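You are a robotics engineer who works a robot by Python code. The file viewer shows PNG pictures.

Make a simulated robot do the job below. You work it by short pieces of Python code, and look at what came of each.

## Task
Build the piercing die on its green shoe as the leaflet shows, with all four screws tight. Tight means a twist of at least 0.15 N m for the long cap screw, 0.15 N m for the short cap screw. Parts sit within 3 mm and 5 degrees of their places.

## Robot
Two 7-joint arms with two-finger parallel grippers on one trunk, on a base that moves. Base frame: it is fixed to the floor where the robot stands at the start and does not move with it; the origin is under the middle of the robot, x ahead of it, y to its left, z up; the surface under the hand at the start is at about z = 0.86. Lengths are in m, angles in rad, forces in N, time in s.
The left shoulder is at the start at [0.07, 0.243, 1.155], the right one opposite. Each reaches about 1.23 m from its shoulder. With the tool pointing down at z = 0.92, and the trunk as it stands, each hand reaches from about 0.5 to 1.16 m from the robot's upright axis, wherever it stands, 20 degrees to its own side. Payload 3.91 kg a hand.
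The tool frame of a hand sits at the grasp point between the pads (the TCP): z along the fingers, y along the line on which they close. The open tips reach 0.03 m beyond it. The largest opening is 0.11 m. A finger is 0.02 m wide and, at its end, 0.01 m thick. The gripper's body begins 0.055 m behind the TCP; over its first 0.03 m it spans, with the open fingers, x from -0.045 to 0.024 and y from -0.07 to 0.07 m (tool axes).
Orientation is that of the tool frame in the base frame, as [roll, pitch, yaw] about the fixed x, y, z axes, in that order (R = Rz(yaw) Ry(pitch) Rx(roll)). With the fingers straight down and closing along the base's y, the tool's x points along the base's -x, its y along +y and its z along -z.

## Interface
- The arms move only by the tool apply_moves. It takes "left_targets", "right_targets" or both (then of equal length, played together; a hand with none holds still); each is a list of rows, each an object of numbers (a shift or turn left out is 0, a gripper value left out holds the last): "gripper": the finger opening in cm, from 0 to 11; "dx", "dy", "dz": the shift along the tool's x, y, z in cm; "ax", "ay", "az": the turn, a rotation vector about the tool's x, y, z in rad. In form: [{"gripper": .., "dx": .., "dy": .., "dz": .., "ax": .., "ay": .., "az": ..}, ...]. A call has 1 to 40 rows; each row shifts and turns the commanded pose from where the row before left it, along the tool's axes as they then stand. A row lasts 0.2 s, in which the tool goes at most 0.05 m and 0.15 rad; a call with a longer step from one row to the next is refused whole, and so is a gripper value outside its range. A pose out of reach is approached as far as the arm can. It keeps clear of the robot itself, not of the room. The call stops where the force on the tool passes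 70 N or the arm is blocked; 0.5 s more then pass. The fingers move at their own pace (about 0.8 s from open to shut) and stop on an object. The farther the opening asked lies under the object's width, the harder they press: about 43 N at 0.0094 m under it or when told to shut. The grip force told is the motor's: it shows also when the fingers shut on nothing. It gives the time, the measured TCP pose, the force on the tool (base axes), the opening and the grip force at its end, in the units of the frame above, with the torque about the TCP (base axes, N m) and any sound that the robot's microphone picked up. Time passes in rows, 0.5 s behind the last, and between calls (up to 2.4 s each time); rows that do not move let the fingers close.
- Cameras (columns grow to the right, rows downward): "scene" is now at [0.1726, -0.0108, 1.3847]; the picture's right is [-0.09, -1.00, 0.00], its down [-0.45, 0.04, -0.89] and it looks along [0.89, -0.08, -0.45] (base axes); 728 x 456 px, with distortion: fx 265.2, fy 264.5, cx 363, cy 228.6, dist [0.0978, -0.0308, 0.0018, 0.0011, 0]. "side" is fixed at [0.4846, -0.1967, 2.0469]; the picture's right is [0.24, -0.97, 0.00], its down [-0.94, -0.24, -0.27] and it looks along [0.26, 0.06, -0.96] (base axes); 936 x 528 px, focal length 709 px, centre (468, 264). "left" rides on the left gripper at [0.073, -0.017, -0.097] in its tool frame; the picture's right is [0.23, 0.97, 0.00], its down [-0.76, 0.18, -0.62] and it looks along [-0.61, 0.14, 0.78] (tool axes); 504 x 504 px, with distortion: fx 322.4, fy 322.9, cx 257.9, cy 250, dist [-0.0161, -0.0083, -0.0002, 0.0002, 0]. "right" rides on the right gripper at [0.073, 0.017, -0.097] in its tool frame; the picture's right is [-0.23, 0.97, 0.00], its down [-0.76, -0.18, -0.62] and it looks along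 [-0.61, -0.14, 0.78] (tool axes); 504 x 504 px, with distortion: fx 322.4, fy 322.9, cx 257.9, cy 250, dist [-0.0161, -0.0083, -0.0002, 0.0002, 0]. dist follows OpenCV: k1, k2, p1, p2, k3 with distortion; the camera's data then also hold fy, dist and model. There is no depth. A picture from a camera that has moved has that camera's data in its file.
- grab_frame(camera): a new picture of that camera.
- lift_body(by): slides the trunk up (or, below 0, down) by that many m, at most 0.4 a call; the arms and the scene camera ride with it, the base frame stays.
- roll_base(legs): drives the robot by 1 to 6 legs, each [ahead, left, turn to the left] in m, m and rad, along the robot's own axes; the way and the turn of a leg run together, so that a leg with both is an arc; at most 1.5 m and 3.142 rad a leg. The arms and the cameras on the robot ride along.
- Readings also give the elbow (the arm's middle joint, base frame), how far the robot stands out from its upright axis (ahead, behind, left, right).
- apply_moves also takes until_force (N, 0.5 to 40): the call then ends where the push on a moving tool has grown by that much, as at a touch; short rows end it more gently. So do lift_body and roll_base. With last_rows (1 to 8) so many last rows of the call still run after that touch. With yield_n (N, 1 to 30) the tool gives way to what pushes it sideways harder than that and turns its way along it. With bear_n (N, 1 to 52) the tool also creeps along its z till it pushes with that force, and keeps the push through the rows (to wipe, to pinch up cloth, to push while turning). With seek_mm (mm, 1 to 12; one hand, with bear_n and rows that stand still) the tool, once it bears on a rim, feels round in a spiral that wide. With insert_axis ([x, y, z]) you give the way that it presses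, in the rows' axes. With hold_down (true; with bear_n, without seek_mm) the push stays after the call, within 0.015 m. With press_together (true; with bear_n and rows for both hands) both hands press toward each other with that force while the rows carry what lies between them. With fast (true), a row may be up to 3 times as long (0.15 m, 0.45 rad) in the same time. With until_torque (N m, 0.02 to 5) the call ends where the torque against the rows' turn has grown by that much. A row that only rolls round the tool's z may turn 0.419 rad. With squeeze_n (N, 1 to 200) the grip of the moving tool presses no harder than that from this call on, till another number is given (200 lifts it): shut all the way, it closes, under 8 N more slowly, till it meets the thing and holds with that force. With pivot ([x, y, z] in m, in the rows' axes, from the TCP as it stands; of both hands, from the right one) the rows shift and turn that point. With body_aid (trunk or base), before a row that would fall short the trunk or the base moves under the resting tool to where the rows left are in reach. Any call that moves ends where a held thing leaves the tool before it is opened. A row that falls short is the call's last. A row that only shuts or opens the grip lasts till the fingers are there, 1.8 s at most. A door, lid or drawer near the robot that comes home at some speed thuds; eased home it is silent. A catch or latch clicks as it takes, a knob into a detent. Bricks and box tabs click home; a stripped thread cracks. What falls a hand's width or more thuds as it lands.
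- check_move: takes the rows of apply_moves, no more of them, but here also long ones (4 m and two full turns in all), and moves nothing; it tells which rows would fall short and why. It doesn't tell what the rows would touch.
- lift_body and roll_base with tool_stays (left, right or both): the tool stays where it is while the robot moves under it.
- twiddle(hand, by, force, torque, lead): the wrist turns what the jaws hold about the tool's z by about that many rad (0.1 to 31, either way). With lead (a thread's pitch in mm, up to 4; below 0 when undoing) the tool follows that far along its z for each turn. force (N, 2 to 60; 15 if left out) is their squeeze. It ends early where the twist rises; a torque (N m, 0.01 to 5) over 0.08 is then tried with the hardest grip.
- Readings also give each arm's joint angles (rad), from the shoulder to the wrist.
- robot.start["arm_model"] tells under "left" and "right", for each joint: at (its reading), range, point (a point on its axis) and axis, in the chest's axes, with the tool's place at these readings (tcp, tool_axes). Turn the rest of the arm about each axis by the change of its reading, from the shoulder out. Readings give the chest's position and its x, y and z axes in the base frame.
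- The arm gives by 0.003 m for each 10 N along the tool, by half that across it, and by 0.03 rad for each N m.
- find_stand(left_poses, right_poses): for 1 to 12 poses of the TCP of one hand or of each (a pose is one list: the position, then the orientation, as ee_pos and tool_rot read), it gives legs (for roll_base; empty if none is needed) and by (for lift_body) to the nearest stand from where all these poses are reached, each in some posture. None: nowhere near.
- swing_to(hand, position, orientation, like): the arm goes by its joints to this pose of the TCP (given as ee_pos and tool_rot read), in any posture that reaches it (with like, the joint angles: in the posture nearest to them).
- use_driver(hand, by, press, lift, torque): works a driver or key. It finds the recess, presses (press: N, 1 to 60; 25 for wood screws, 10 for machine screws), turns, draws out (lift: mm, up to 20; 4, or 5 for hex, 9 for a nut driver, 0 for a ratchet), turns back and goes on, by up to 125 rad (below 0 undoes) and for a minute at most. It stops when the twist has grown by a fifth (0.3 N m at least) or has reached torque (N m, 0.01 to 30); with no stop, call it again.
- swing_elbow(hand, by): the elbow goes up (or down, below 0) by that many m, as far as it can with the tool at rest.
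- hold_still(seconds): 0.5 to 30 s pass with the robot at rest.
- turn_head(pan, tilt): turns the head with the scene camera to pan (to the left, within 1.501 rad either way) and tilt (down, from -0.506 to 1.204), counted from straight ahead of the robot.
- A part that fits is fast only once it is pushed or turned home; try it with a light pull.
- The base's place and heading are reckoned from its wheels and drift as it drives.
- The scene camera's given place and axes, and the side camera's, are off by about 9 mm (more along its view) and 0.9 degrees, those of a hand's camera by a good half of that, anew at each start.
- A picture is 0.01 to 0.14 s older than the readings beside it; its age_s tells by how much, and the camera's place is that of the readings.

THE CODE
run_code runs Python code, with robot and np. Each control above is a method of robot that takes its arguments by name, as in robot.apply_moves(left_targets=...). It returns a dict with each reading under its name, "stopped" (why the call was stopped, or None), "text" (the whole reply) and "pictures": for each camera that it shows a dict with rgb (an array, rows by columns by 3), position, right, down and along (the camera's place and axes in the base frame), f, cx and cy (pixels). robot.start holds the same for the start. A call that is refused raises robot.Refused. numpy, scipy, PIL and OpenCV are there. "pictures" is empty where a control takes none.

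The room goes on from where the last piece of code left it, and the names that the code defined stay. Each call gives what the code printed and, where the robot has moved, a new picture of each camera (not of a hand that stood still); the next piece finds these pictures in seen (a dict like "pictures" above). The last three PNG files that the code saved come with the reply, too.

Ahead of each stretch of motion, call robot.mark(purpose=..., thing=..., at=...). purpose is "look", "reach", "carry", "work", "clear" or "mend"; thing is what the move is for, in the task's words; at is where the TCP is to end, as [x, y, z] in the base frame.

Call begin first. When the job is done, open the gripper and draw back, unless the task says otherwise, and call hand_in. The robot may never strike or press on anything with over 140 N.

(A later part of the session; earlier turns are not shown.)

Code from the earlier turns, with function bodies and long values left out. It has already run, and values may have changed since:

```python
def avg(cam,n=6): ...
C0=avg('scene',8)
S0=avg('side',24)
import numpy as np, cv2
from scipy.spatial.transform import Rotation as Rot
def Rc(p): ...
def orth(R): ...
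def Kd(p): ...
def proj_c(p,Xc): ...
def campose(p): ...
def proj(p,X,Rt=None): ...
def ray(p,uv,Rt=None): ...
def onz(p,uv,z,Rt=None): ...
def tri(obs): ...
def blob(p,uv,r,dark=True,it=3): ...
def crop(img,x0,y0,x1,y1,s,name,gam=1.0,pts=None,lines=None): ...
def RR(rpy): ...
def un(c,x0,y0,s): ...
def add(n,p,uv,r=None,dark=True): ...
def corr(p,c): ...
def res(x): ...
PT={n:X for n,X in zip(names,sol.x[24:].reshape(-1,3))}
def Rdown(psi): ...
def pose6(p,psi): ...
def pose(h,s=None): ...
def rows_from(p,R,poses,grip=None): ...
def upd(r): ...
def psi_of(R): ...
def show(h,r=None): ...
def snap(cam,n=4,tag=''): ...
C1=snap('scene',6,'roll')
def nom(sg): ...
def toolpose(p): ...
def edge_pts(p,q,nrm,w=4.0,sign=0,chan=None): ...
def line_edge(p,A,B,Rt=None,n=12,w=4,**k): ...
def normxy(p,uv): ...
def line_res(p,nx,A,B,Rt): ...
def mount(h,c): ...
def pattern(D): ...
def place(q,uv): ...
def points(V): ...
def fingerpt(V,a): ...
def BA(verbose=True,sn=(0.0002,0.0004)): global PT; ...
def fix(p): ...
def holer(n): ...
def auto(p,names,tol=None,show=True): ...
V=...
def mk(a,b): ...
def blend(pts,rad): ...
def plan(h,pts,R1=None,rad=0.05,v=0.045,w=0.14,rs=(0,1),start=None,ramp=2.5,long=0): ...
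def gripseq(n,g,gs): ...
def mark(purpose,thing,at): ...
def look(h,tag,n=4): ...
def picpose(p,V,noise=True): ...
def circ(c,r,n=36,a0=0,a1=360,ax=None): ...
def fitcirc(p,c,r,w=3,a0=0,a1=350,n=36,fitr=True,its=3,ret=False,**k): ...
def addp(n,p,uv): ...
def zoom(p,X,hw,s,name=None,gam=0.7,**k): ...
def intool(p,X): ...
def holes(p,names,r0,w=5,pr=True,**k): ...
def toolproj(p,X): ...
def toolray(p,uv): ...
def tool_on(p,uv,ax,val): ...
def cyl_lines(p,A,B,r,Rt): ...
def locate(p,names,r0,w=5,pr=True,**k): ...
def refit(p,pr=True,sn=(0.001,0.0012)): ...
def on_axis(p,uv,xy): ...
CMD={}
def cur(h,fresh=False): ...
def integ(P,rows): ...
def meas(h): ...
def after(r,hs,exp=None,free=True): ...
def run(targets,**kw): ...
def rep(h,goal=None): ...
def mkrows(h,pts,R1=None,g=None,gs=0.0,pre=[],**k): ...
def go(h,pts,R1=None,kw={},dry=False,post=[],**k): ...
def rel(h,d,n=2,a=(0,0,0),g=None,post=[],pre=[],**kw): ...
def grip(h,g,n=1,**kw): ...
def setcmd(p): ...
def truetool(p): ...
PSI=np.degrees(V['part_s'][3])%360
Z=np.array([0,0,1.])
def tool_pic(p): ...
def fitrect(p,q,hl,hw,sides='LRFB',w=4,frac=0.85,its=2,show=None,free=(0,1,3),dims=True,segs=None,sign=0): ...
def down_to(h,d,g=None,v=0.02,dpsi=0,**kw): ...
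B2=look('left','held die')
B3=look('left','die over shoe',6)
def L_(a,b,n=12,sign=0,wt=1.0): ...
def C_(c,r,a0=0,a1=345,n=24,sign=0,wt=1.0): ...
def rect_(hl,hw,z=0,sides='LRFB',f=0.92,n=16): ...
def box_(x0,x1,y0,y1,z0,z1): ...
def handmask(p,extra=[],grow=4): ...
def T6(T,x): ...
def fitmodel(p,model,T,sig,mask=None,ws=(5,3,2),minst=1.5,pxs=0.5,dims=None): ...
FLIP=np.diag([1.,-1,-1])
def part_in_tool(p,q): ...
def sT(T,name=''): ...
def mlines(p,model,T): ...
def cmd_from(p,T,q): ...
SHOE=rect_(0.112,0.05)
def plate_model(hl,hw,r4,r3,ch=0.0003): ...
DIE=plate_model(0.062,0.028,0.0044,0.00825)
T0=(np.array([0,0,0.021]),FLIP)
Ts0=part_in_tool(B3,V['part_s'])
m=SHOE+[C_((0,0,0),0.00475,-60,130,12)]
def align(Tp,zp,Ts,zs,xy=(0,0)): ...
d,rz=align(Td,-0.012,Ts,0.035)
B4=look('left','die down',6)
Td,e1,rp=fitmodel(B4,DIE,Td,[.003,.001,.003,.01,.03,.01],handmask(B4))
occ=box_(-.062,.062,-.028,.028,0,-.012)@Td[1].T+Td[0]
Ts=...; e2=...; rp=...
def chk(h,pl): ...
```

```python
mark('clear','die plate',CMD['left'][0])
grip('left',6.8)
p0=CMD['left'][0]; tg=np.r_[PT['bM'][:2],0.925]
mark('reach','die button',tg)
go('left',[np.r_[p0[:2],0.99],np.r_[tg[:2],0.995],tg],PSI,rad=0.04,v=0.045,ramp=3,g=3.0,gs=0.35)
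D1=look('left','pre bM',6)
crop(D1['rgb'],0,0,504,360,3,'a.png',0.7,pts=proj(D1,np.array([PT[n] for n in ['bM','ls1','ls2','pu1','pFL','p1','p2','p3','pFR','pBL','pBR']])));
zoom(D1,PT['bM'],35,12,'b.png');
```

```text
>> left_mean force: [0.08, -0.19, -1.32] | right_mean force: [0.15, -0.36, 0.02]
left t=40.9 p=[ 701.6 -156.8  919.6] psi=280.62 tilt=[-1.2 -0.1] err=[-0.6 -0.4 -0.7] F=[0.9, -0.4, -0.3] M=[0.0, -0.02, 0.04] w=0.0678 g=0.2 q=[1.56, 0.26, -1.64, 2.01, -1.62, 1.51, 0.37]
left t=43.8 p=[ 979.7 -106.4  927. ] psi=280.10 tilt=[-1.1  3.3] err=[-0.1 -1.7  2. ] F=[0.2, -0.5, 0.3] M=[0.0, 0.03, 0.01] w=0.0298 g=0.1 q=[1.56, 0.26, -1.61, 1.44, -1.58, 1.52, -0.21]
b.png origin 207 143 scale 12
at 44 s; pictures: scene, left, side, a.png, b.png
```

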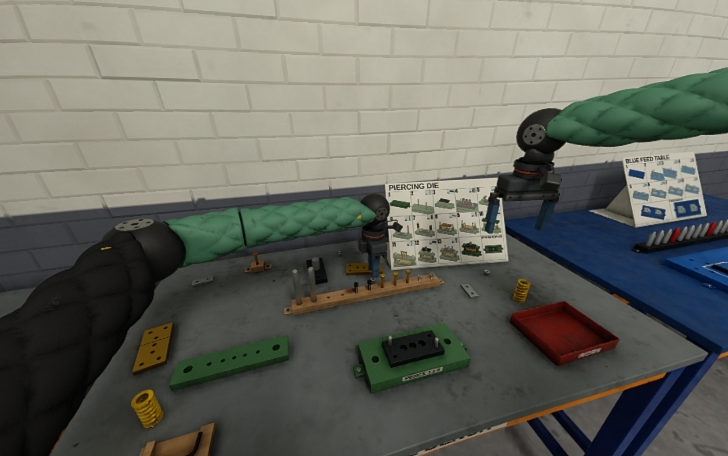

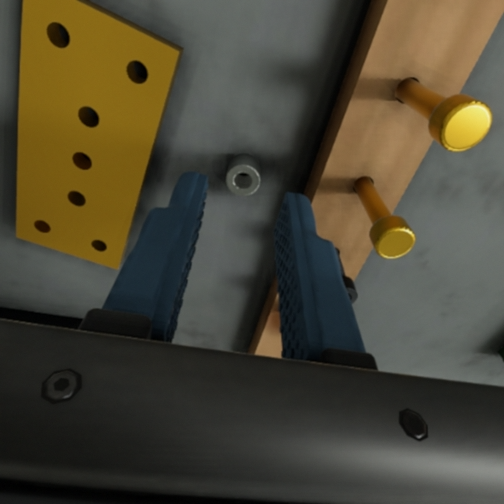

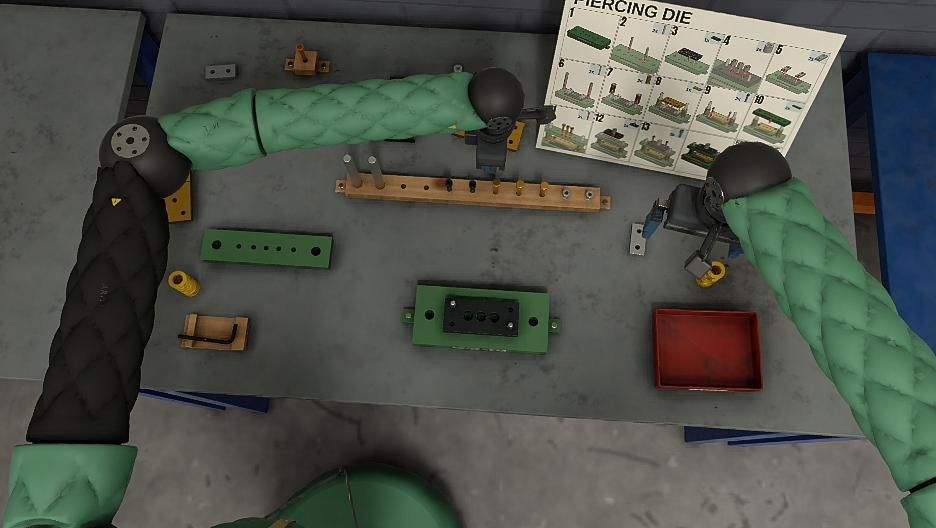

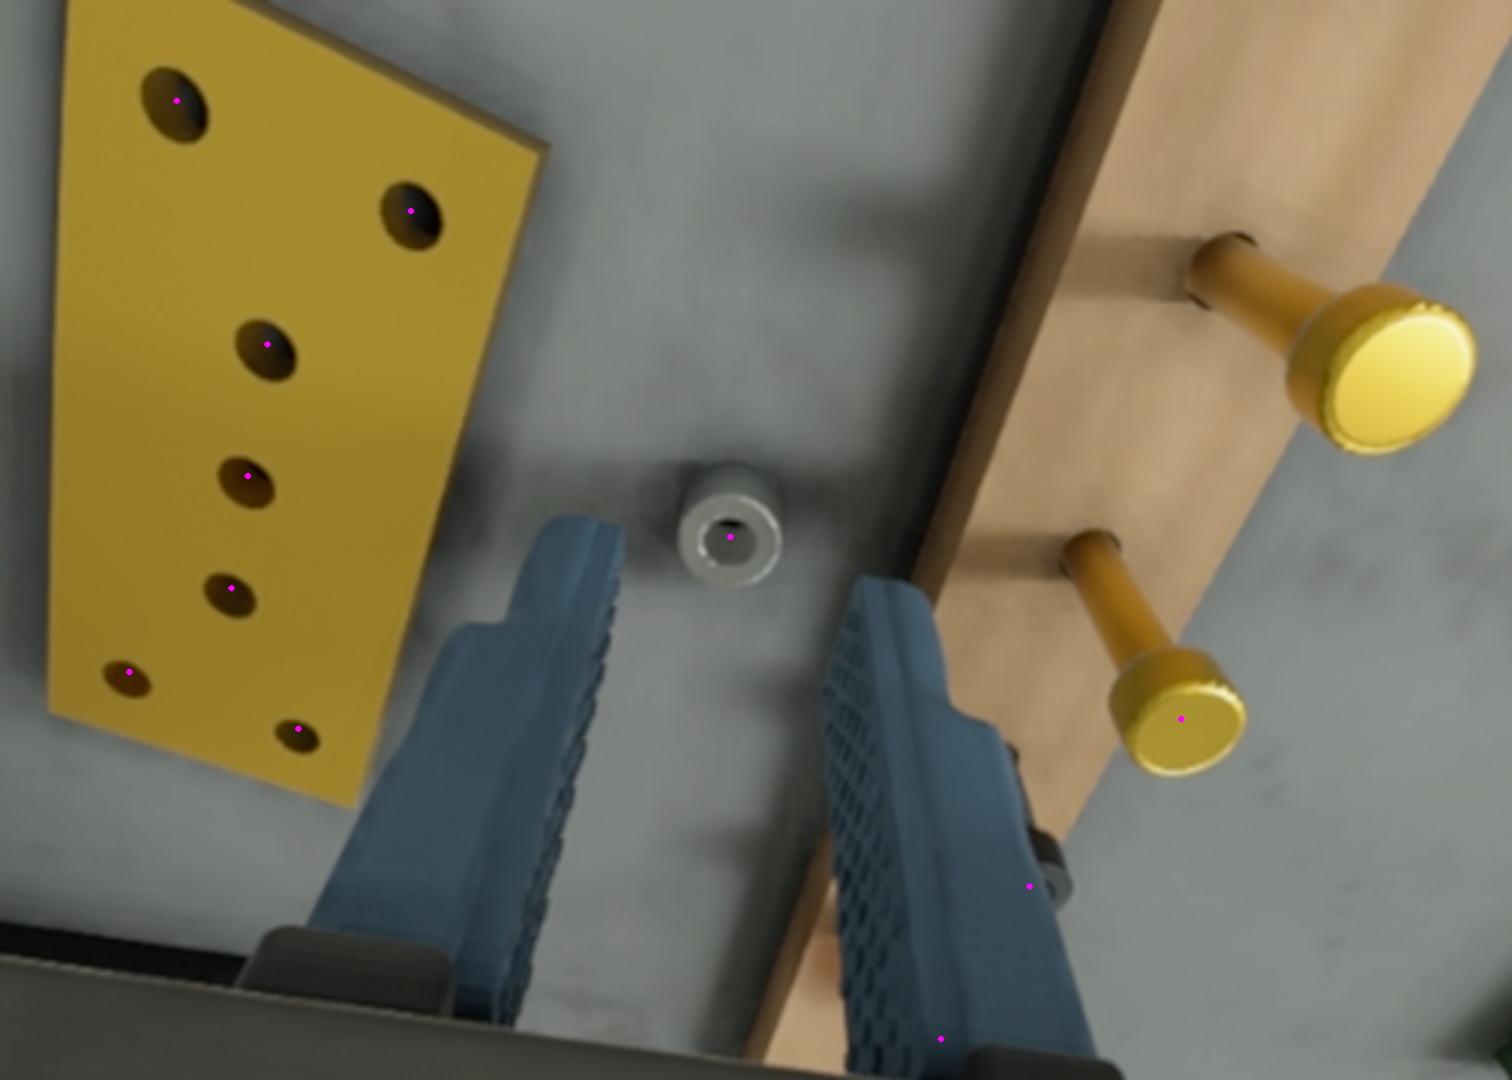

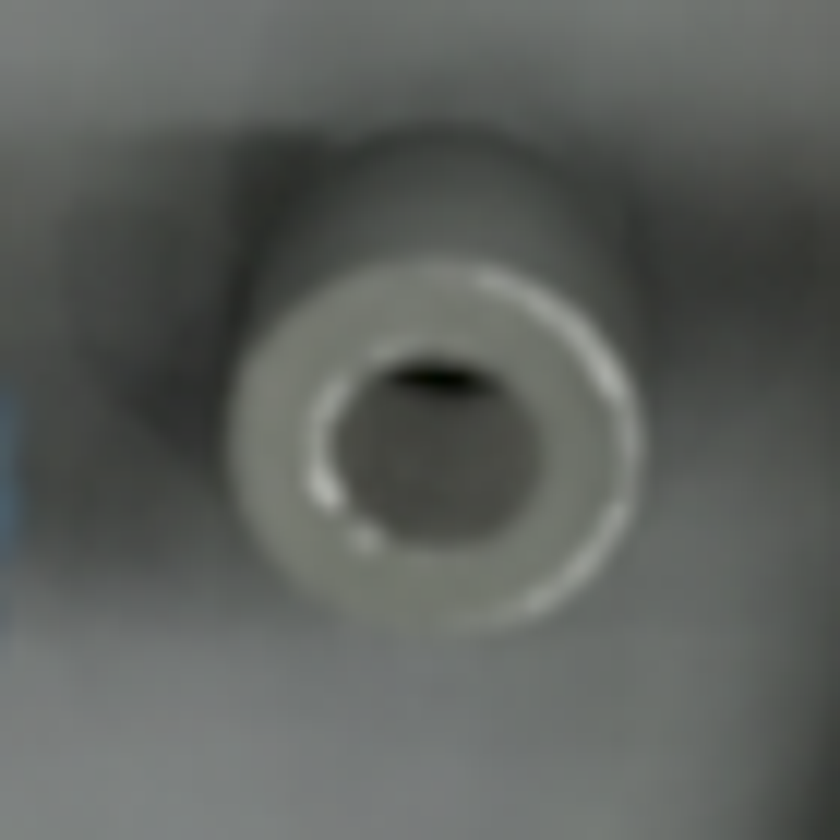

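```python
holes(D1,['pFL','pBL','pFR','pBR','p1','p2','p3'],0.0045,w=5,sign=1)
c,r,e=fitcirc(D1,PT['bM'],0.008,w=3); print(c,r,e); addp('bM',D1,proj(D1,c)[0])
c,r,e=fitcirc(D1,PT['bM'],0.0042,w=2.5); print(c,r,e)
for n,uv in(('pu1',(1183,729)),('pu2',(1400,378))):
    X=onz(D1,un(uv,0,0,3),PT[n][2]); c,r,e=fitcirc(D1,X,0.007,w=2.5); print(n,c,r,e); addp(n,D1,proj(D1,c)[0])
BA(0,sn=(0.001,0.0012)); refit(D1); setcmd(D1)
print(V['mleft'],{k:V[k] for k in V if k.startswith('part')},{n:PT[n] for n in['bM','pu1','pu2','pu3','bF','bR']})
x,e,ep=fitrect(D1,V['part_p'],0.062,0.028,w=3,sides='LB'); print('strip',x,e)
b=PT['bM']; print('in tool',intool(D1,b))
zoom(D1,b,35,12,'b.png',lines=[proj(D1,circ(b-[0,0,z],0.00775)) for z in(0,0.014)]+[proj(D1,circ(b-[0,0,z],0.0042)) for z in(0,0.014)]);
```

```text
pFL off [-0.08  2.09  0.  ] dia 7.99 rms 0.06
pBL off [0.4  2.05 0.  ] dia 8.15 rms 0.03
pFR off [-0.23  0.71  0.  ] dia 8.29 rms 0.02
pBR off [0.18 0.69 0.  ] dia 8.34 rms 0.02
p1 off [0.1  1.69 0.  ] dia 8.58 rms 0.03
p2 off [0.08 1.38 0.  ] dia 8.64 rms 0.03
p3 off [0.07 1.09 0.  ] dia 8.69 rms 0.03
[ 0.9795 -0.1039  0.8708] 0.008152773796310821 0.03833267799607542
[ 0.9795 -0.1038  0.8708] 0.004097006647105174 0.05126251460163941
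pu1 [ 0.9279 -0.1257  0.9201] 0.006799160574382897 0.09372755837992724
pu2 [ 0.936  -0.1669  0.9207] 0.00665598553854065 0.11751686166597479
pic 24 shift [ 0.08 -0.17 -0.79 -0.29  0.03  0.02] res {'pBL': [0.1, 0.0], 'pFL': [-0.0, -0.0], 'p1': [-0.0, -0.0], 'p2': [0.0, -0.0], 'p3': [0.1, -0.0], 'pBR': [-0.0, -0.0], 'pFR': [-0.0, 0.1], 'pu1': [0.0, -0.0], 'pu2': [-0.0, 0.1], 'bM': [0.0, -0.0]}
cmd fix [ 0.   -1.2   0.37]
[ 0.0064 -0.0014  0.0148  0.0027 -0.001   0.0026] {'part_s': array([ 0.7021, -0.1572,  0.8851, -1.3908]), 'part_t': array([ 0.733 ,  0.2352,  0.8749, -1.3907]), 'part_k': array([1.0509, 0.0794, 0.8748, 0.1871]), 'part_gL': array([ 1.0444,  0.4337,  0.8651, -1.2479]), 'part_gR': array([ 0.9098, -0.3891,  0.8654,  0.0861]), 'part_d': array([ 0.9861,  0.3067,  0.8704, -1.2195]), 'part_c': array([0.8002, 0.4331, 0.8667, 0.3662]), 'part_p': array([ 1.0523, -0.0828,  0.8675, -1.6152])} {'bM': array([ 0.9798, -0.1047,  0.8713]), 'pu1': array([ 0.9294, -0.1268,  0.9211]), 'pu2': array([ 0.9366, -0.1671,  0.9207]), 'pu3': array([ 0.9438, -0.2075,  0.9211]), 'bF': array([1.1561, 0.0005, 0.8688]), 'bR': array([ 0.9896, -0.4839,  0.8702])}
strip [ 1.0524 -0.0829  0.8675 -1.6163  0.062   0.028 ] 0.06004789792345967
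in tool [-0.0017 -0.0003  0.0549]
b.png origin 207 145 scale 12
at 44 s; pictures: b.png
```

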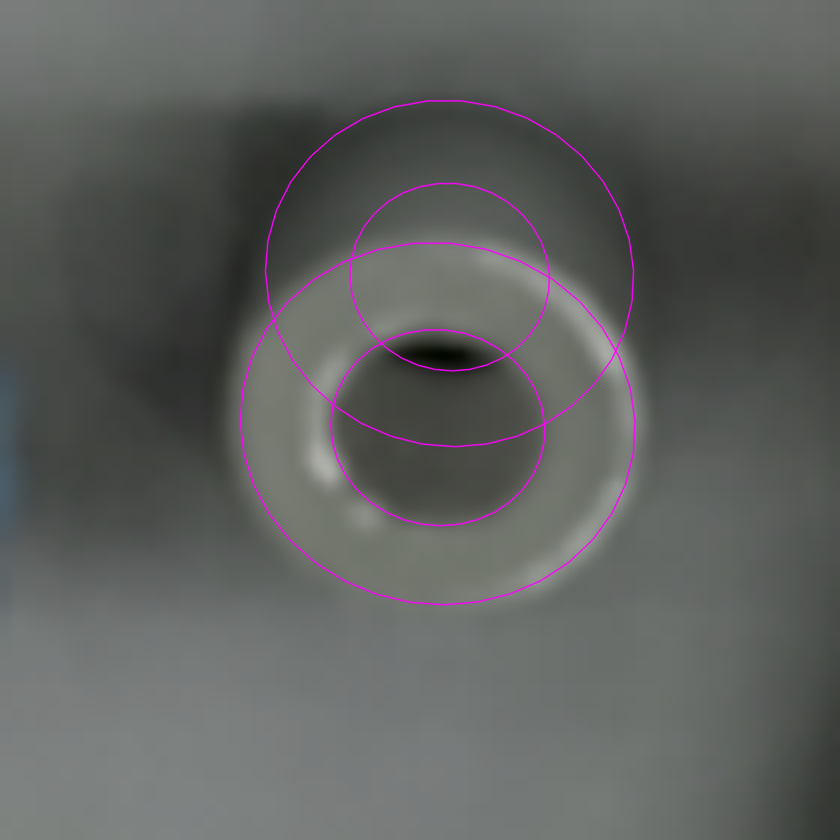

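```python
d=intool(D1,PT['bM'])
mark('reach','die button',PT['bM']+0.024*Z)
down_to('left',[d[0],d[1],d[2]-0.024],g=0)
D2=look('left','held bM')
ZS=V['part_s'][2]
p0=CMD['left'][0]; tg=np.r_[PT['s2'][:2],ZS+0.014+0.038+0.010]
mark('carry','die button',tg)
go('left',[np.r_[p0[:2],0.995],np.r_[tg[:2],1.0],tg],PSI,rad=[0.035,0.04],v=0.045,ramp=3)
D3=look('left','bM over 2',6)
def shoe_mask(p,Ts,extra=[]): return handmask(p,extra,2)
def DIE_on(z=0.014,holes3=(1,0,-1),r3=0.00825):
    m=rect_(0.0617,0.0277,z)+[C_((.048,.015,z),0.0044,wt=0.6),C_((-.048,-.015,z),0.0044,wt=0.6)]+[C_((a*.022,0,z),r3,wt=0.7) for a in holes3]
    return m
def cyl_(c,r,z0,z1): return np.vstack([circ([c[0],c[1],z],r,12) for z in(z0,z1)])
def inT(T,X): return X@T[1].T+T[0]
def dowels(T): return [inT(T,cyl_(c,0.0042,0,0.036)) for c in((-.048,.015),(.048,-.015))]
BTN=[C_((0,0,0),0.008,n=36),C_((0,0,0),0.00415,n=24)]
Tb,e1,rp=fitmodel(D3,BTN,(np.array([0,0,0.024]),FLIP),[.002,.001,.0005,.002,.002,.001],handmask(D3,grow=1),ws=(4,2.5,2)); sT(Tb,'button'); print(rp)
T0=part_in_tool(D3,V['part_s'])
Tdie,e2,rp=fitmodel(D3,DIE_on(),T0,[.0015,.0015,.0015,.002,.002,.006],handmask(D3,dowels(T0)+[inT(Tb,cyl_((0,0),0.008,0,-0.014))],2)); sT(T0,'prior'); sT(Tdie,'die'); print(rp)
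crop(D3['rgb'],130,0,390,330,4.2,'a.png',0.55,pts=np.vstack([e1,e2]),lines=[toolproj(D3,inT(Tb,circ([0,0,-0.014],0.008)))]);
```

```text
>> left_mean force: [-0.05, -0.1, 0.2] | right_mean force: [-0.04, -0.01, 0.08]
left t=45.5 p=[ 978.6 -105.5  895.4] psi=280.09 tilt=[-2.4  1.9] err=[-1.2 -0.7  0.1] F=[-1.0, 0.2, 0.5] M=[-0.03, 0.02, 0.02] w=0.0145 g=42.8 q=[1.53, 0.26, -1.63, 1.44, -1.61, 1.5, -0.21]
left t=48.7 p=[ 702.3 -156.2  946.5] psi=280.16 tilt=[-2.5  3.5] err=[ 0.3  1.  -0.5] F=[-0.7, 0.6, -0.2] M=[0.03, 0.0, 0.0] w=0.0145 g=42.7 q=[1.59, 0.26, -1.61, 2.01, -1.57, 1.53, 0.36]
button t [-0.93  0.19 23.96] rot(mrad) [-0.  -0.2 -0. ]
[(0, 19, -0.31), (1, 24, 0.37)]
prior t [ 1.14  0.32 61.46] rot(mrad) [ 1.9  3.9 -2.7]
die t [ 1.02  0.67 60.31] rot(mrad) [ 2.6  6.6 -7.7]
[(0, 5, 0.39), (1, 14, -0.08), (2, 16, 0.14), (3, 17, -0.36), (4, 24, 0.71), (5, 8, 0.49), (6, 24, 0.07), (7, 9, 0.09), (8, 7, 0.01)]
at 49 s; pictures: scene, left, side, a.png
```

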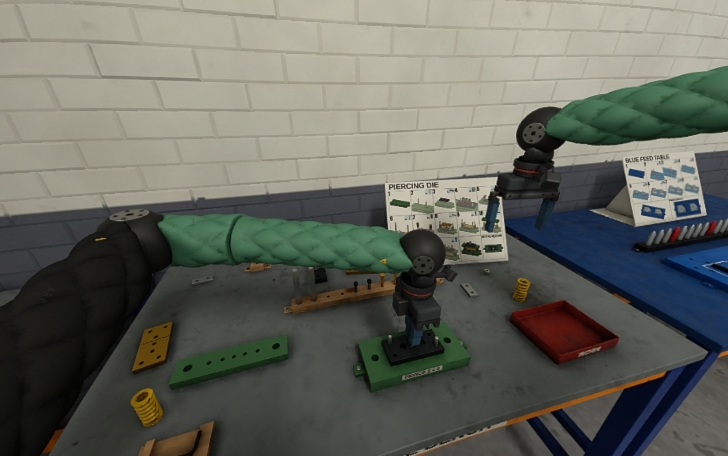

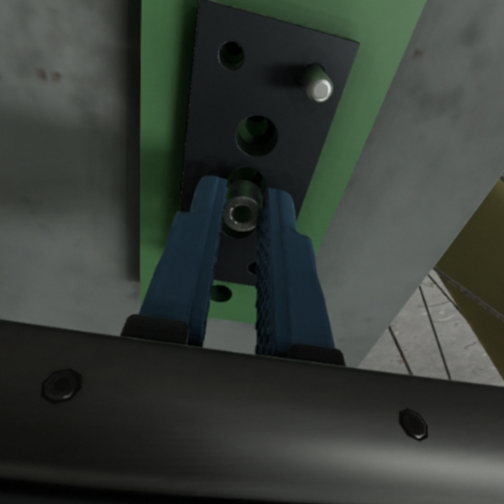

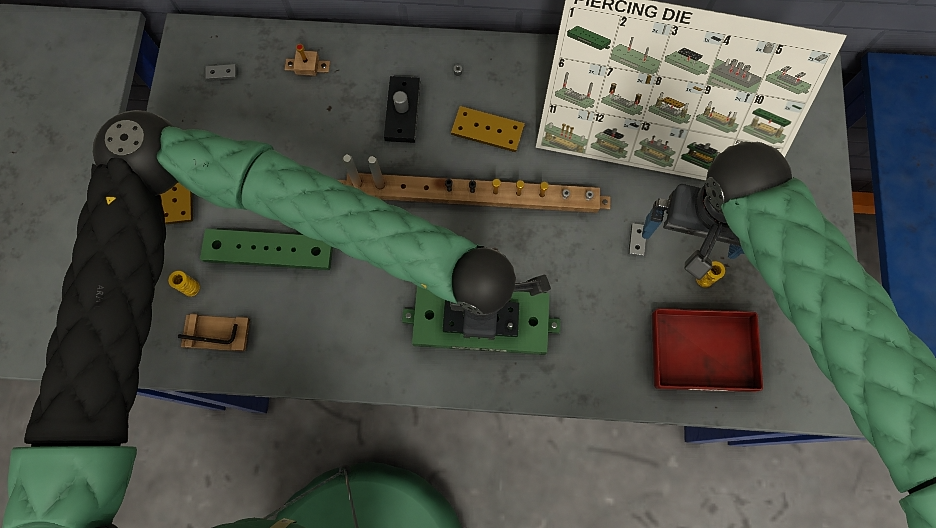

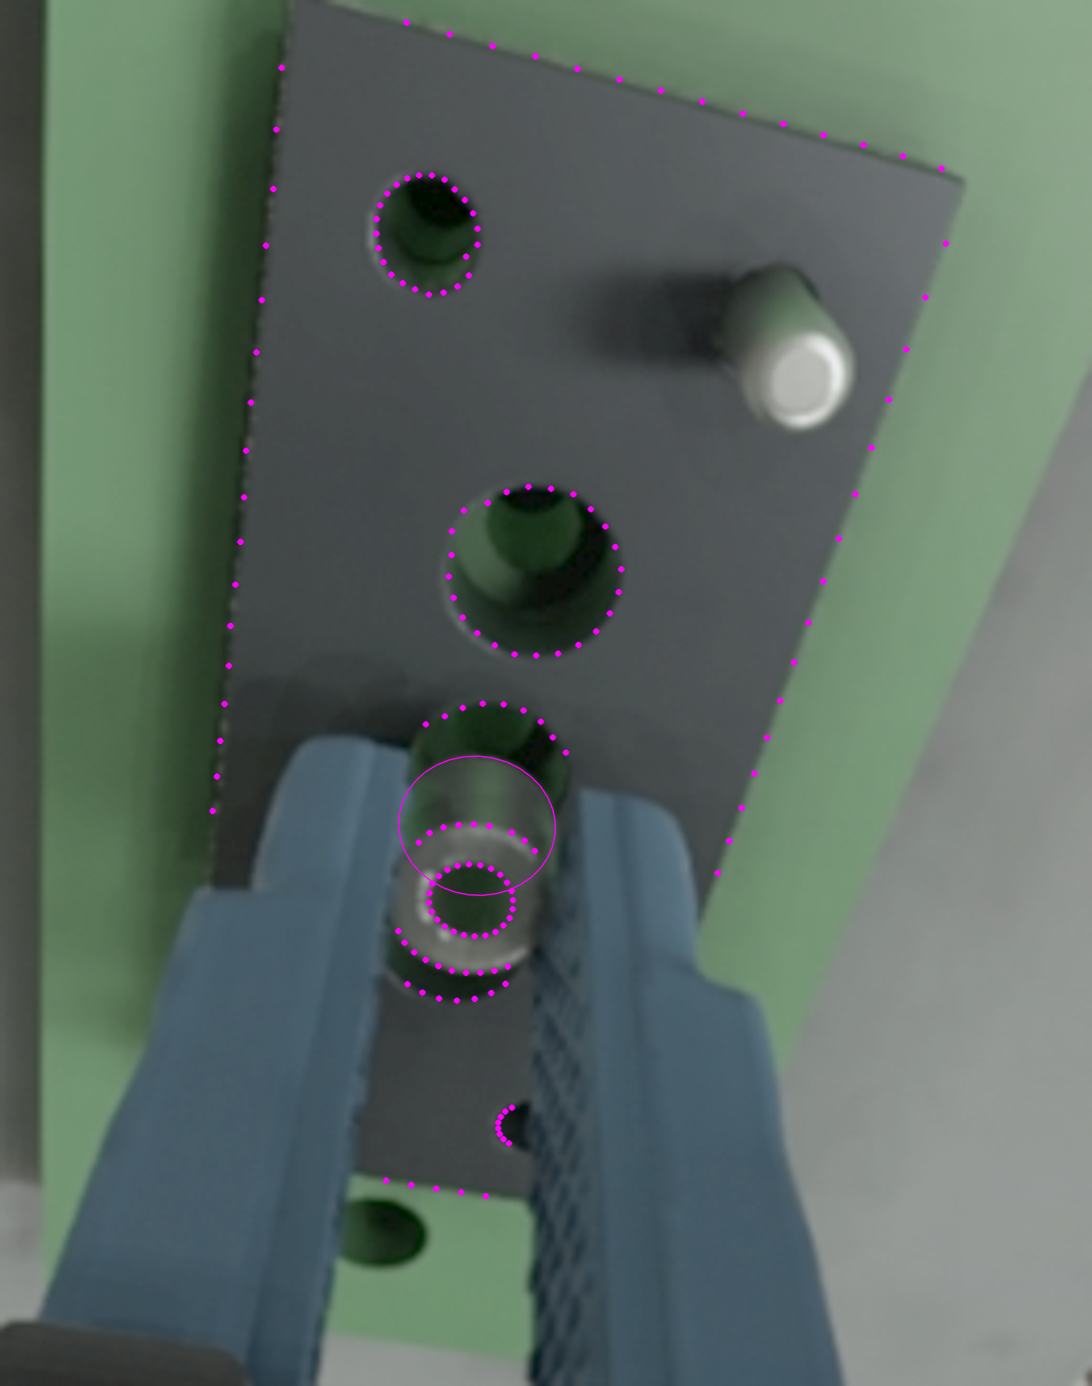

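```python
cmd_from(D3,Tdie,V['part_s'])
d,rz=align(Tb,-0.014,Tdie,0.014)
mark('carry','die button',np.r_[PT['s2'][:2],ZS+0.045])
r=rel('left',[0,0,d[2]+0.007-0.005],3,pre=[dict(dx=d[0]*100-0.01,dy=d[1]*100,dz=0.3),dict(dz=0.2)],until_force=6)
D4=look('left','bM in',6)
def btn_check(p,holes3=(1,0,-1),nm='a.png',extra=[]):
    Tb,e1,rp=fitmodel(p,BTN,(np.array([-0.0005,0,0.024]),FLIP),[.002,.001,.0005,.002,.002,.001],handmask(p,grow=1),ws=(4,2.5,2)); sT(Tb,'button'); print(rp)
    T0=part_in_tool(p,V['part_s'])
    Tdie,e2,rp=fitmodel(p,DIE_on(holes3=holes3)+extra,T0,[.0015,.0015,.0015,.002,.002,.006],handmask(p,dowels(T0)+[inT(Tb,cyl_((0,0),0.008,0,-0.014))],2)); sT(T0,'prior'); sT(Tdie,'die'); print(rp)
    crop(p['rgb'],130,0,390,330,4.2,nm,0.55,pts=np.vstack([e1,e2]),lines=[toolproj(p,inT(Tb,circ([0,0,-0.014],0.008)))])
    return Tb,Tdie
Tb,Tdie=btn_check(D4)
```

```text
cmd fix [ 0.6   0.37 -1.47] tilt [-3.8  6.1] psi 279.87
shift [1.86 0.52 8.36] turn [ 2.6  6.9 -7.7]
  >> stopped in row 5 (left hand): the force on the tool changed by as much as was asked; the commanded pose now lies on the row's line, as far along as the tool got
left t=50.3 p=[ 701.5 -157.7  937.2] psi=280.17 tilt=[-4.3  2.6] err=[-1.1  0.5  7.2] F=[-0.8, -0.1, 2.1] M=[-0.02, 0.02, 0.01] w=0.0145 g=42.8 q=[1.58, 0.25, -1.62, 2.01, -1.58, 1.52, 0.36]
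button t [-0.96  0.21 24.03] rot(mrad) [-0.  -0.2 -0. ]
[(0, 19, -0.29), (1, 24, 0.4)]
prior t [-0.24 -0.91 52.15] rot(mrad) [ 3.8  3.4 -2.4]
die t [-1.58 -0.02 52.09] rot(mrad) [ 4.6  6.3 -7.6]
[(0, 6, 0.24), (1, 16, -0.08), (2, 15, 0.08), (3, 15, -0.47), (4, 24, 0.65), (5, 10, 0.38), (6, 24, 0.18), (8, 11, -0.12)]
at 50 s; pictures: scene, left, side, a.png
```

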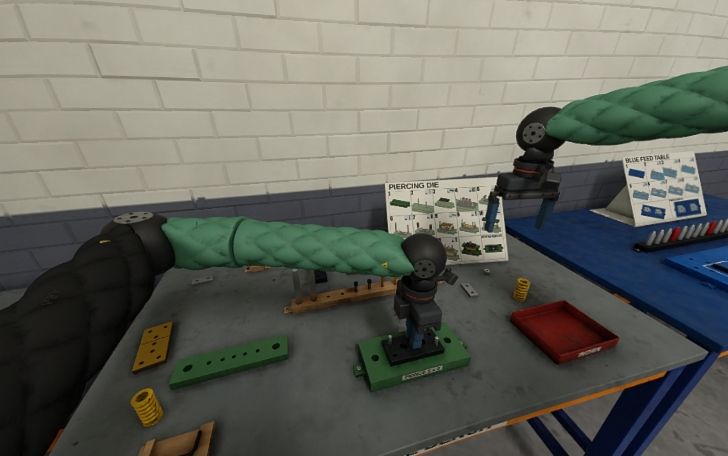

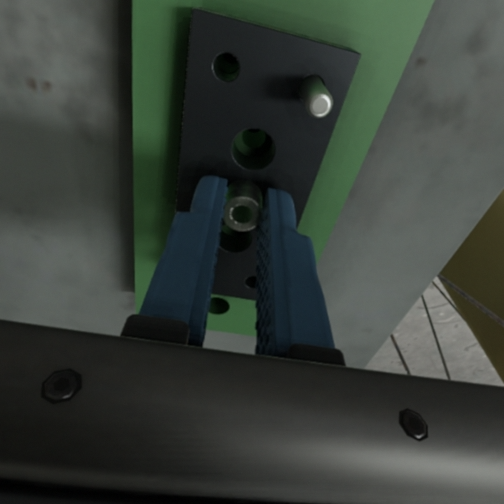

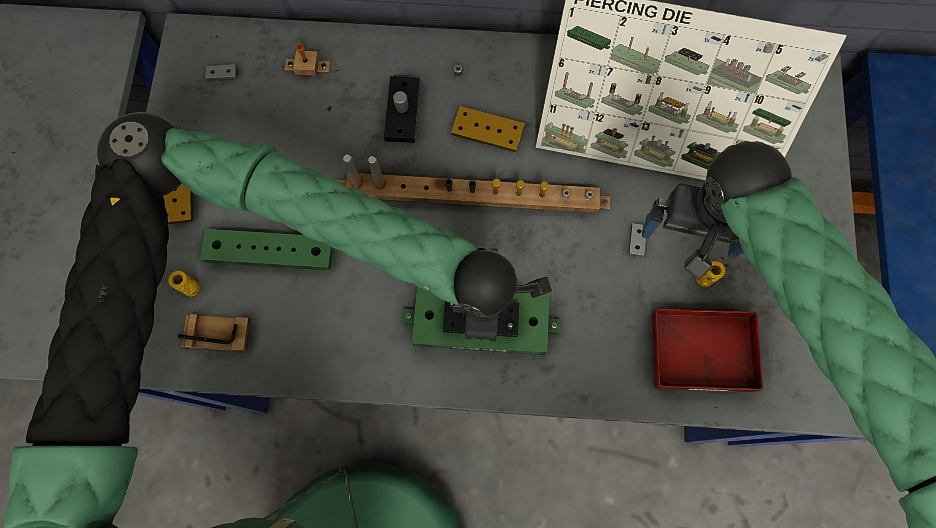

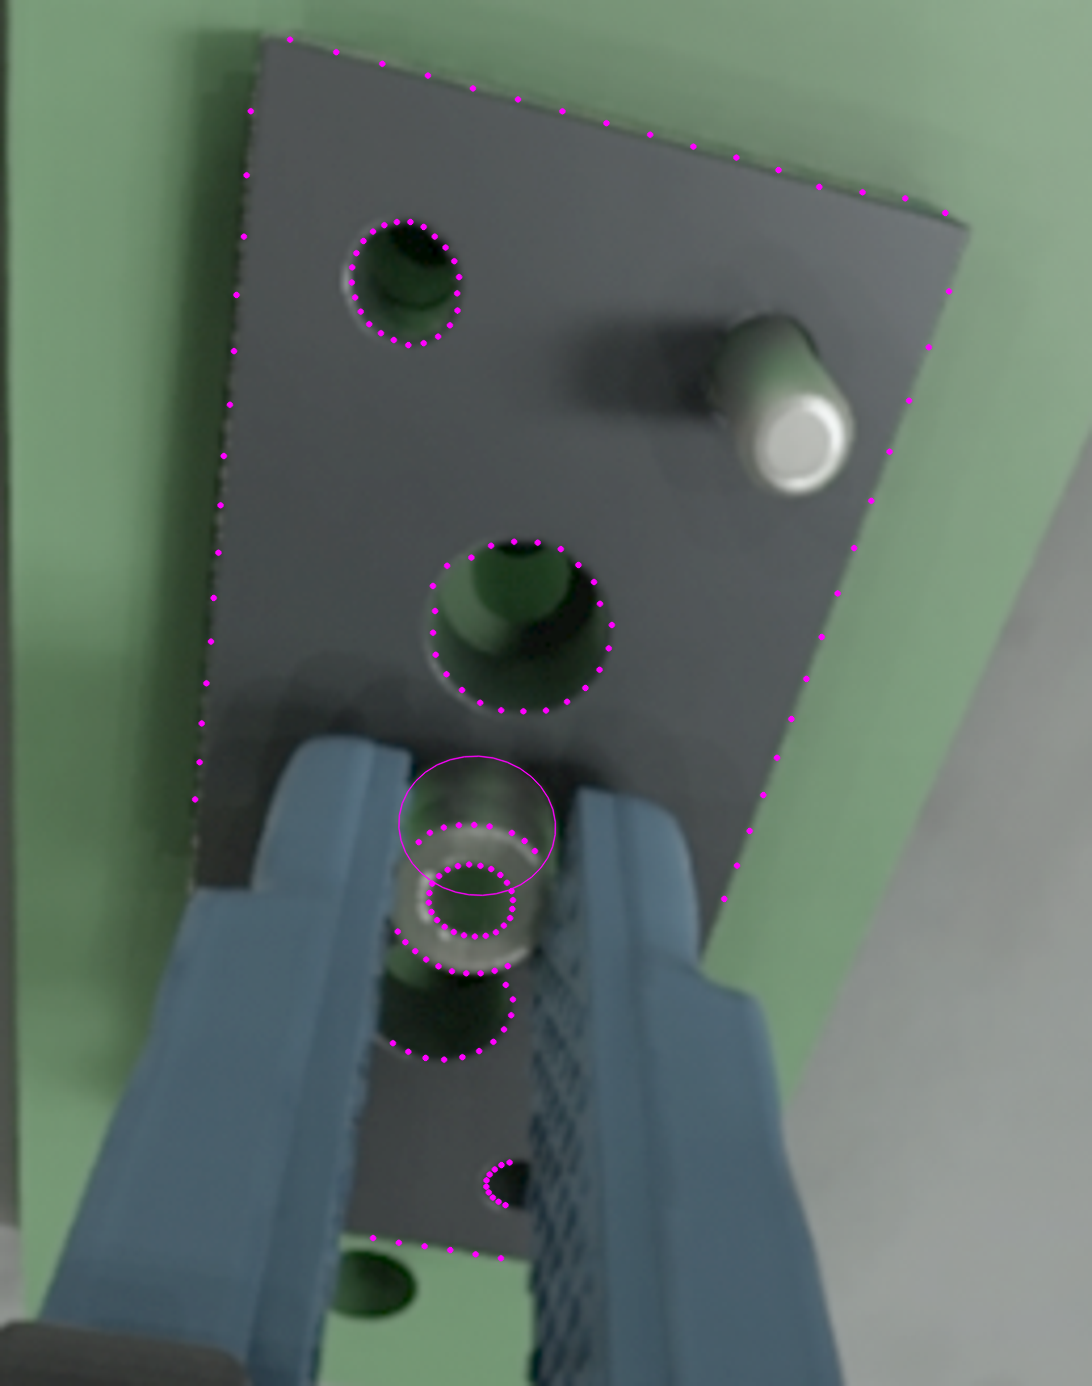

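```python
cmd_from(D4,Tdie,V['part_s'])
d,rz=align(Tb,-0.014,Tdie,0.014)
r=rel('left',[0,0,0.0068],3,pre=[dict(dx=d[0]*100,dy=d[1]*100,dz=-0.04),dict(dz=0.0)],until_force=7)
D5=look('left','bM in 2',6); Tb,Tdie=btn_check(D5)
```

```text
cmd fix [ 0.04 -0.78 -0.08] tilt [-5.6  5.4] psi 279.88
shift [-0.7  -0.16  0.06] turn [ 4.6  6.4 -7.6]
  >> stopped in row 5 (left hand): the force on the tool changed by as much as was asked; the commanded pose now lies on the row's line, as far along as the tool got
left t=51.8 p=[ 701.3 -157.8  936.3] psi=280.23 tilt=[-0.5  1.5] err=[-1.3  0.4  5.6] F=[-0.2, -0.4, 1.8] M=[0.0, -0.03, -0.01] w=0.0145 g=43.2 q=[1.58, 0.25, -1.62, 2.01, -1.59, 1.52, 0.36]
button t [-0.98  0.21 24.04] rot(mrad) [-0.  -0.2 -0. ]
[(0, 19, -0.21), (1, 24, 0.38)]
prior t [-0.46 -0.85 51.26] rot(mrad) [ 0.2  1.6 -1.3]
die t [-1.34  0.24 51.99] rot(mrad) [ 1.1  4.7 -8.1]
[(0, 6, 0.26), (1, 16, -0.04), (2, 15, 0.12), (3, 15, -0.36), (4, 24, 0.6), (5, 10, 0.34), (6, 24, 0.12), (8, 10, -0.09)]
at 52 s; pictures: scene, side, a.png
```

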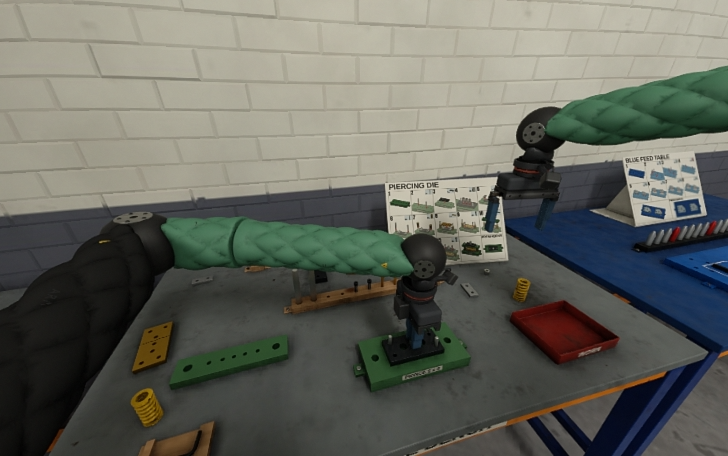

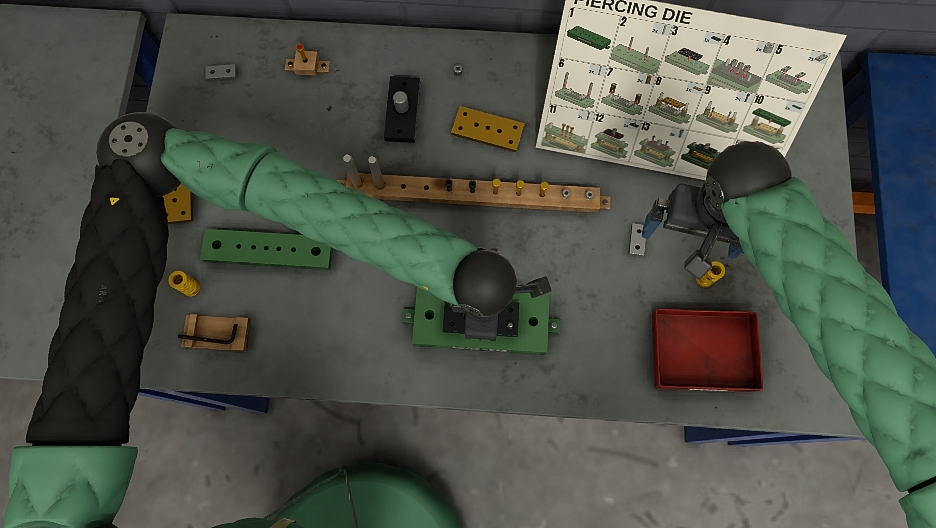

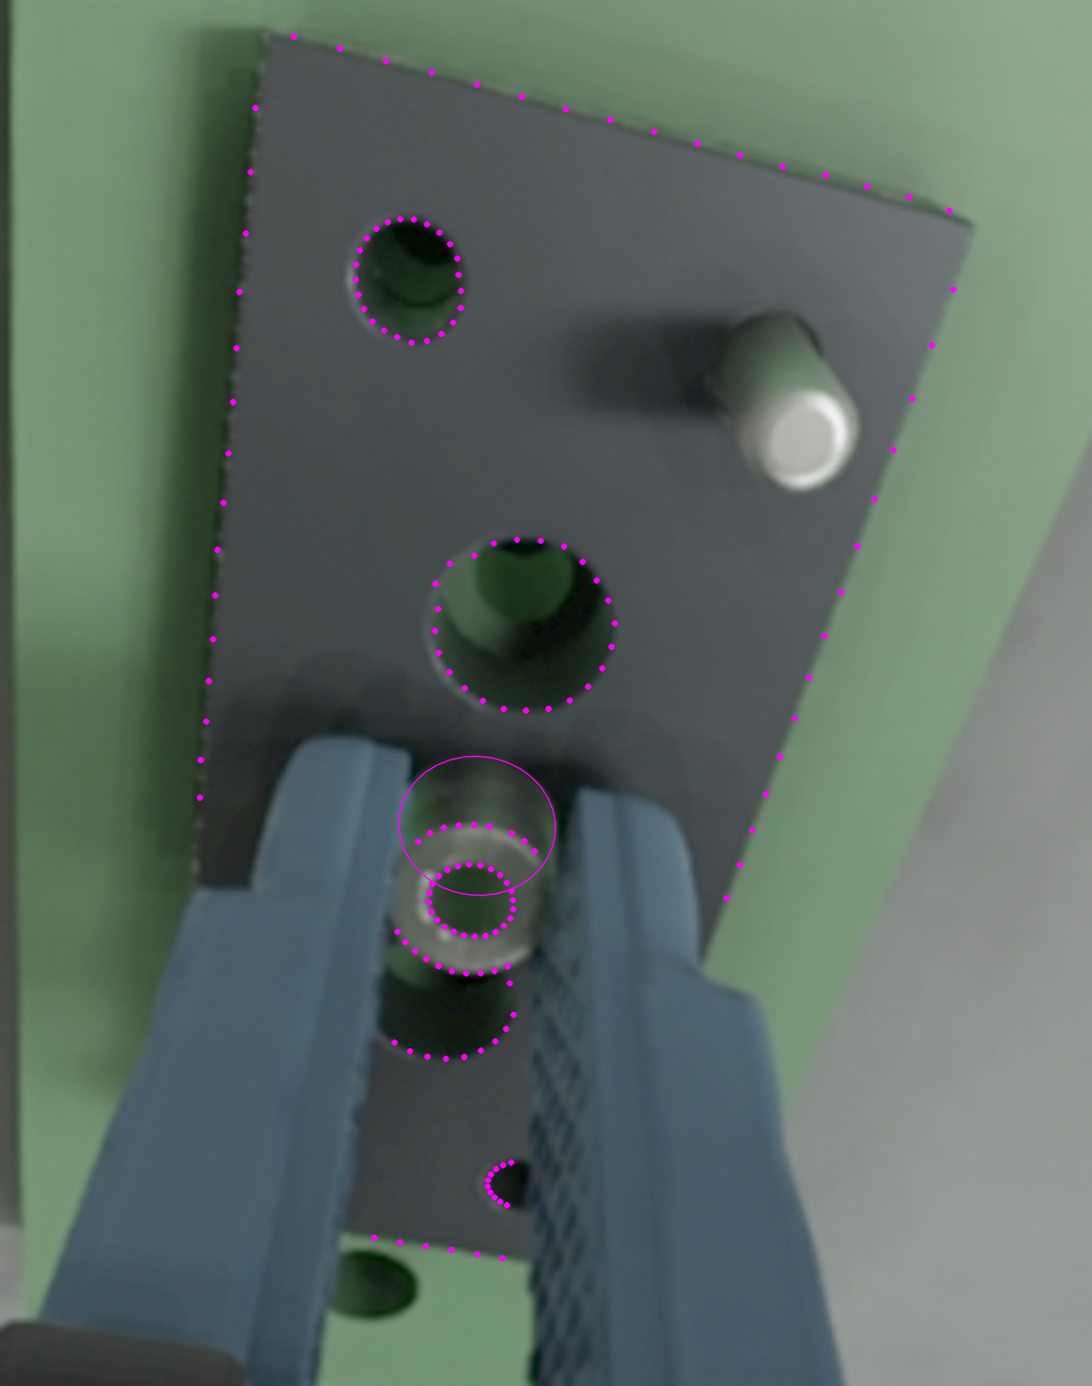

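```python
cmd_from(D5,Tdie,V['part_s'])
mark('work','die button',np.r_[PT['s2'][:2],ZS+0.045])
r=run({'left':[{'dz':0}]*2},bear_n=8,seek_mm=2)
D6=look('left','bM in 3',6); Tb,Tdie=btn_check(D6)
```

```text
cmd fix [-0.01 -0.39  0.73] tilt [-1.9  4.4] psi 279.85
  >> left_mean force: [1.27, 0.09, 6.18] | right_mean force: [-0.01, -0.04, 0.01] | the left tool went since the first touch: [0.0001, 0.001, -0.0067] | stopped in row 2 (left hand): it sank and bears again, or is held from two sides; the commanded pose is now the measured one
left t=55.6 p=[ 700.8 -157.2  930.5] psi=280.07 tilt=[-1.7  1.3] err=[-1.8  1.5 -6.5] F=[-1.0, -0.3, 1.1] M=[-0.01, 0.04, 0.04] w=0.0145 g=43.3 q=[1.58, 0.26, -1.63, 2.01, -1.6, 1.52, 0.36]
button t [-1.14  0.18 24.16] rot(mrad) [ 0.1 -0.1 -0. ]
[(0, 19, -0.19), (1, 24, 0.48)]
prior t [ 0.29 -1.3  45.48] rot(mrad) [ 1.5  1.6 -4.2]
die t [-0.45  0.41 45.42] rot(mrad) [ 2.3  4.8 -6.2]
[(0, 6, 0.27), (1, 16, -0.04), (2, 15, 0.05), (3, 15, -0.31), (4, 24, 0.61), (5, 9, 0.66), (6, 24, 0.0), (8, 12, 0.08)]
at 56 s; pictures: scene, left, side, a.png
```

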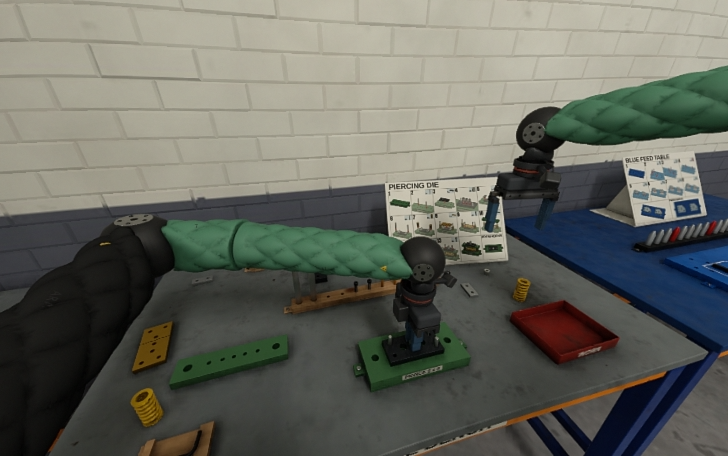

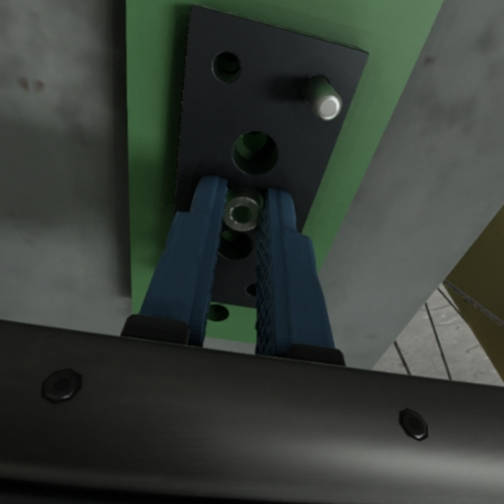

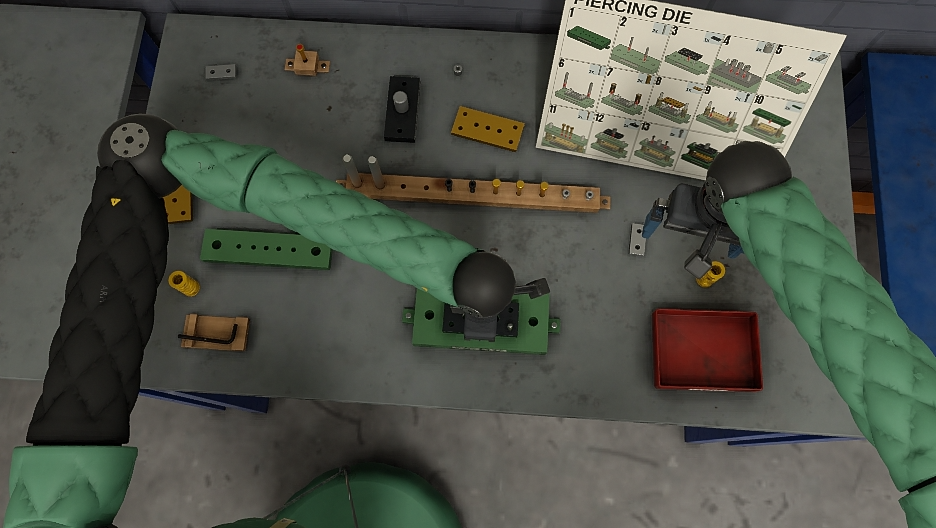

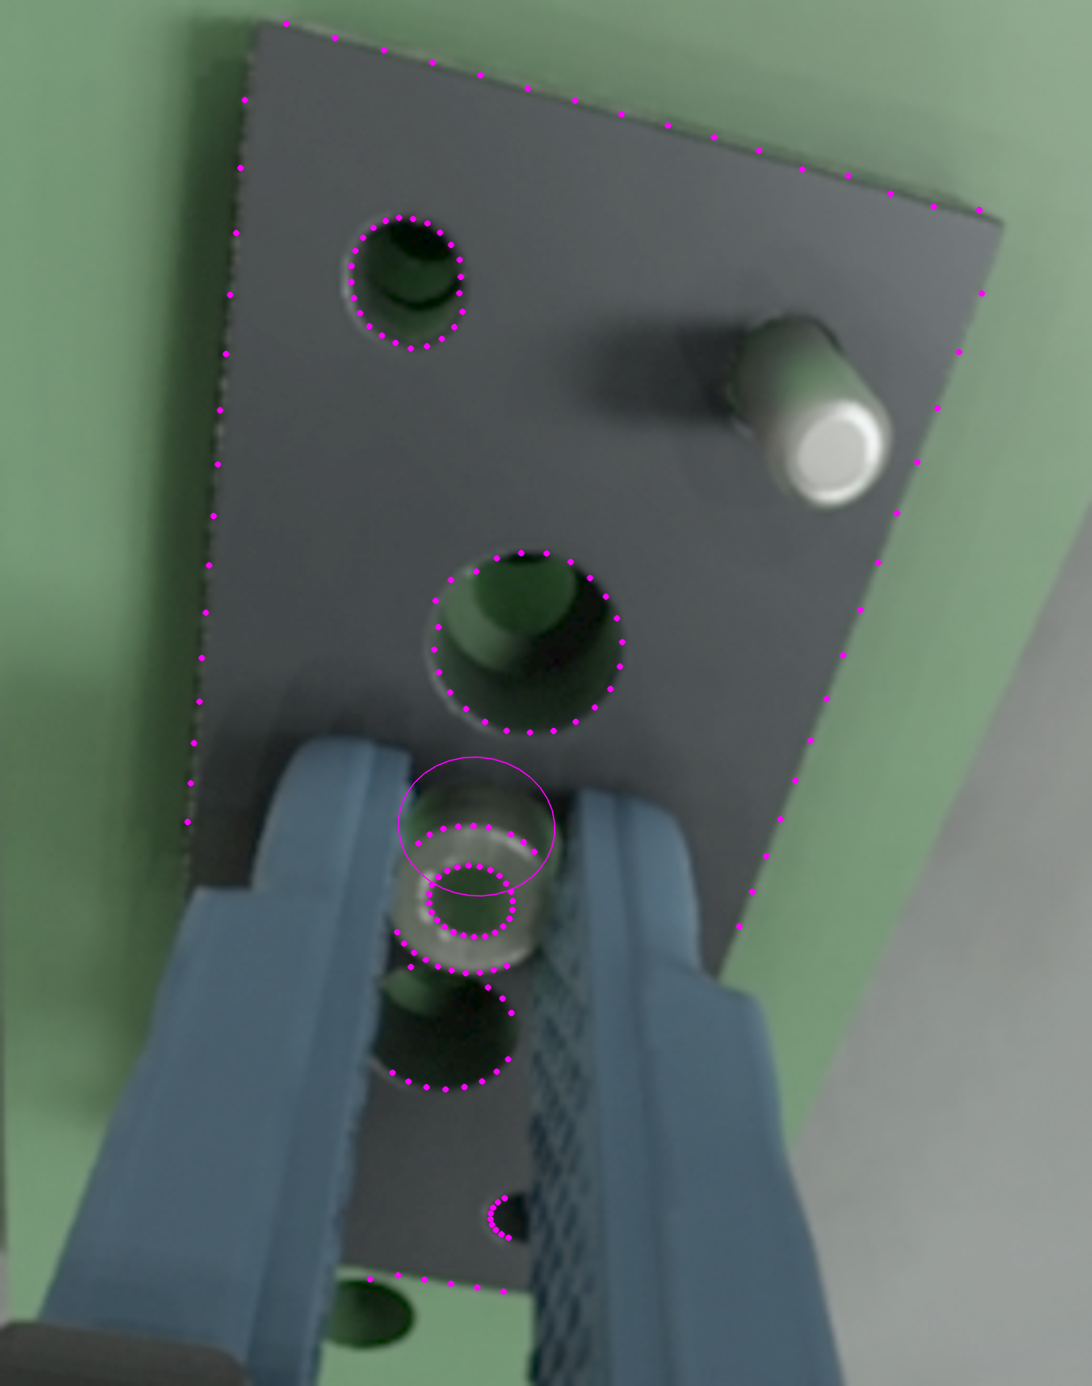

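```python
cmd_from(D6,Tdie,V['part_s'])
mark('clear','die button',CMD['left'][0])
run({'left':[{'dz':-0.1,'gripper':2.2},{'gripper':2.2}]})
D7=look('left','bM released',6)
crop(D7['rgb'],170,110,330,290,6,'a.png',0.55);
```

```text
cmd fix [ 1.88 -0.57 -0.07] tilt [-3.1  4.4] psi 279.95
left t=56.3 p=[ 702.7 -156.7  931.5] psi=280.07 tilt=[-2.1  1.7] err=[-0.  1.  0.] F=[-0.6, -0.1, -0.4] M=[-0.01, 0.0, -0.01] w=0.0218 g=0.0 q=[1.58, 0.26, -1.62, 2.01, -1.6, 1.52, 0.36]
at 56 s; pictures: scene, left, side, a.png
```

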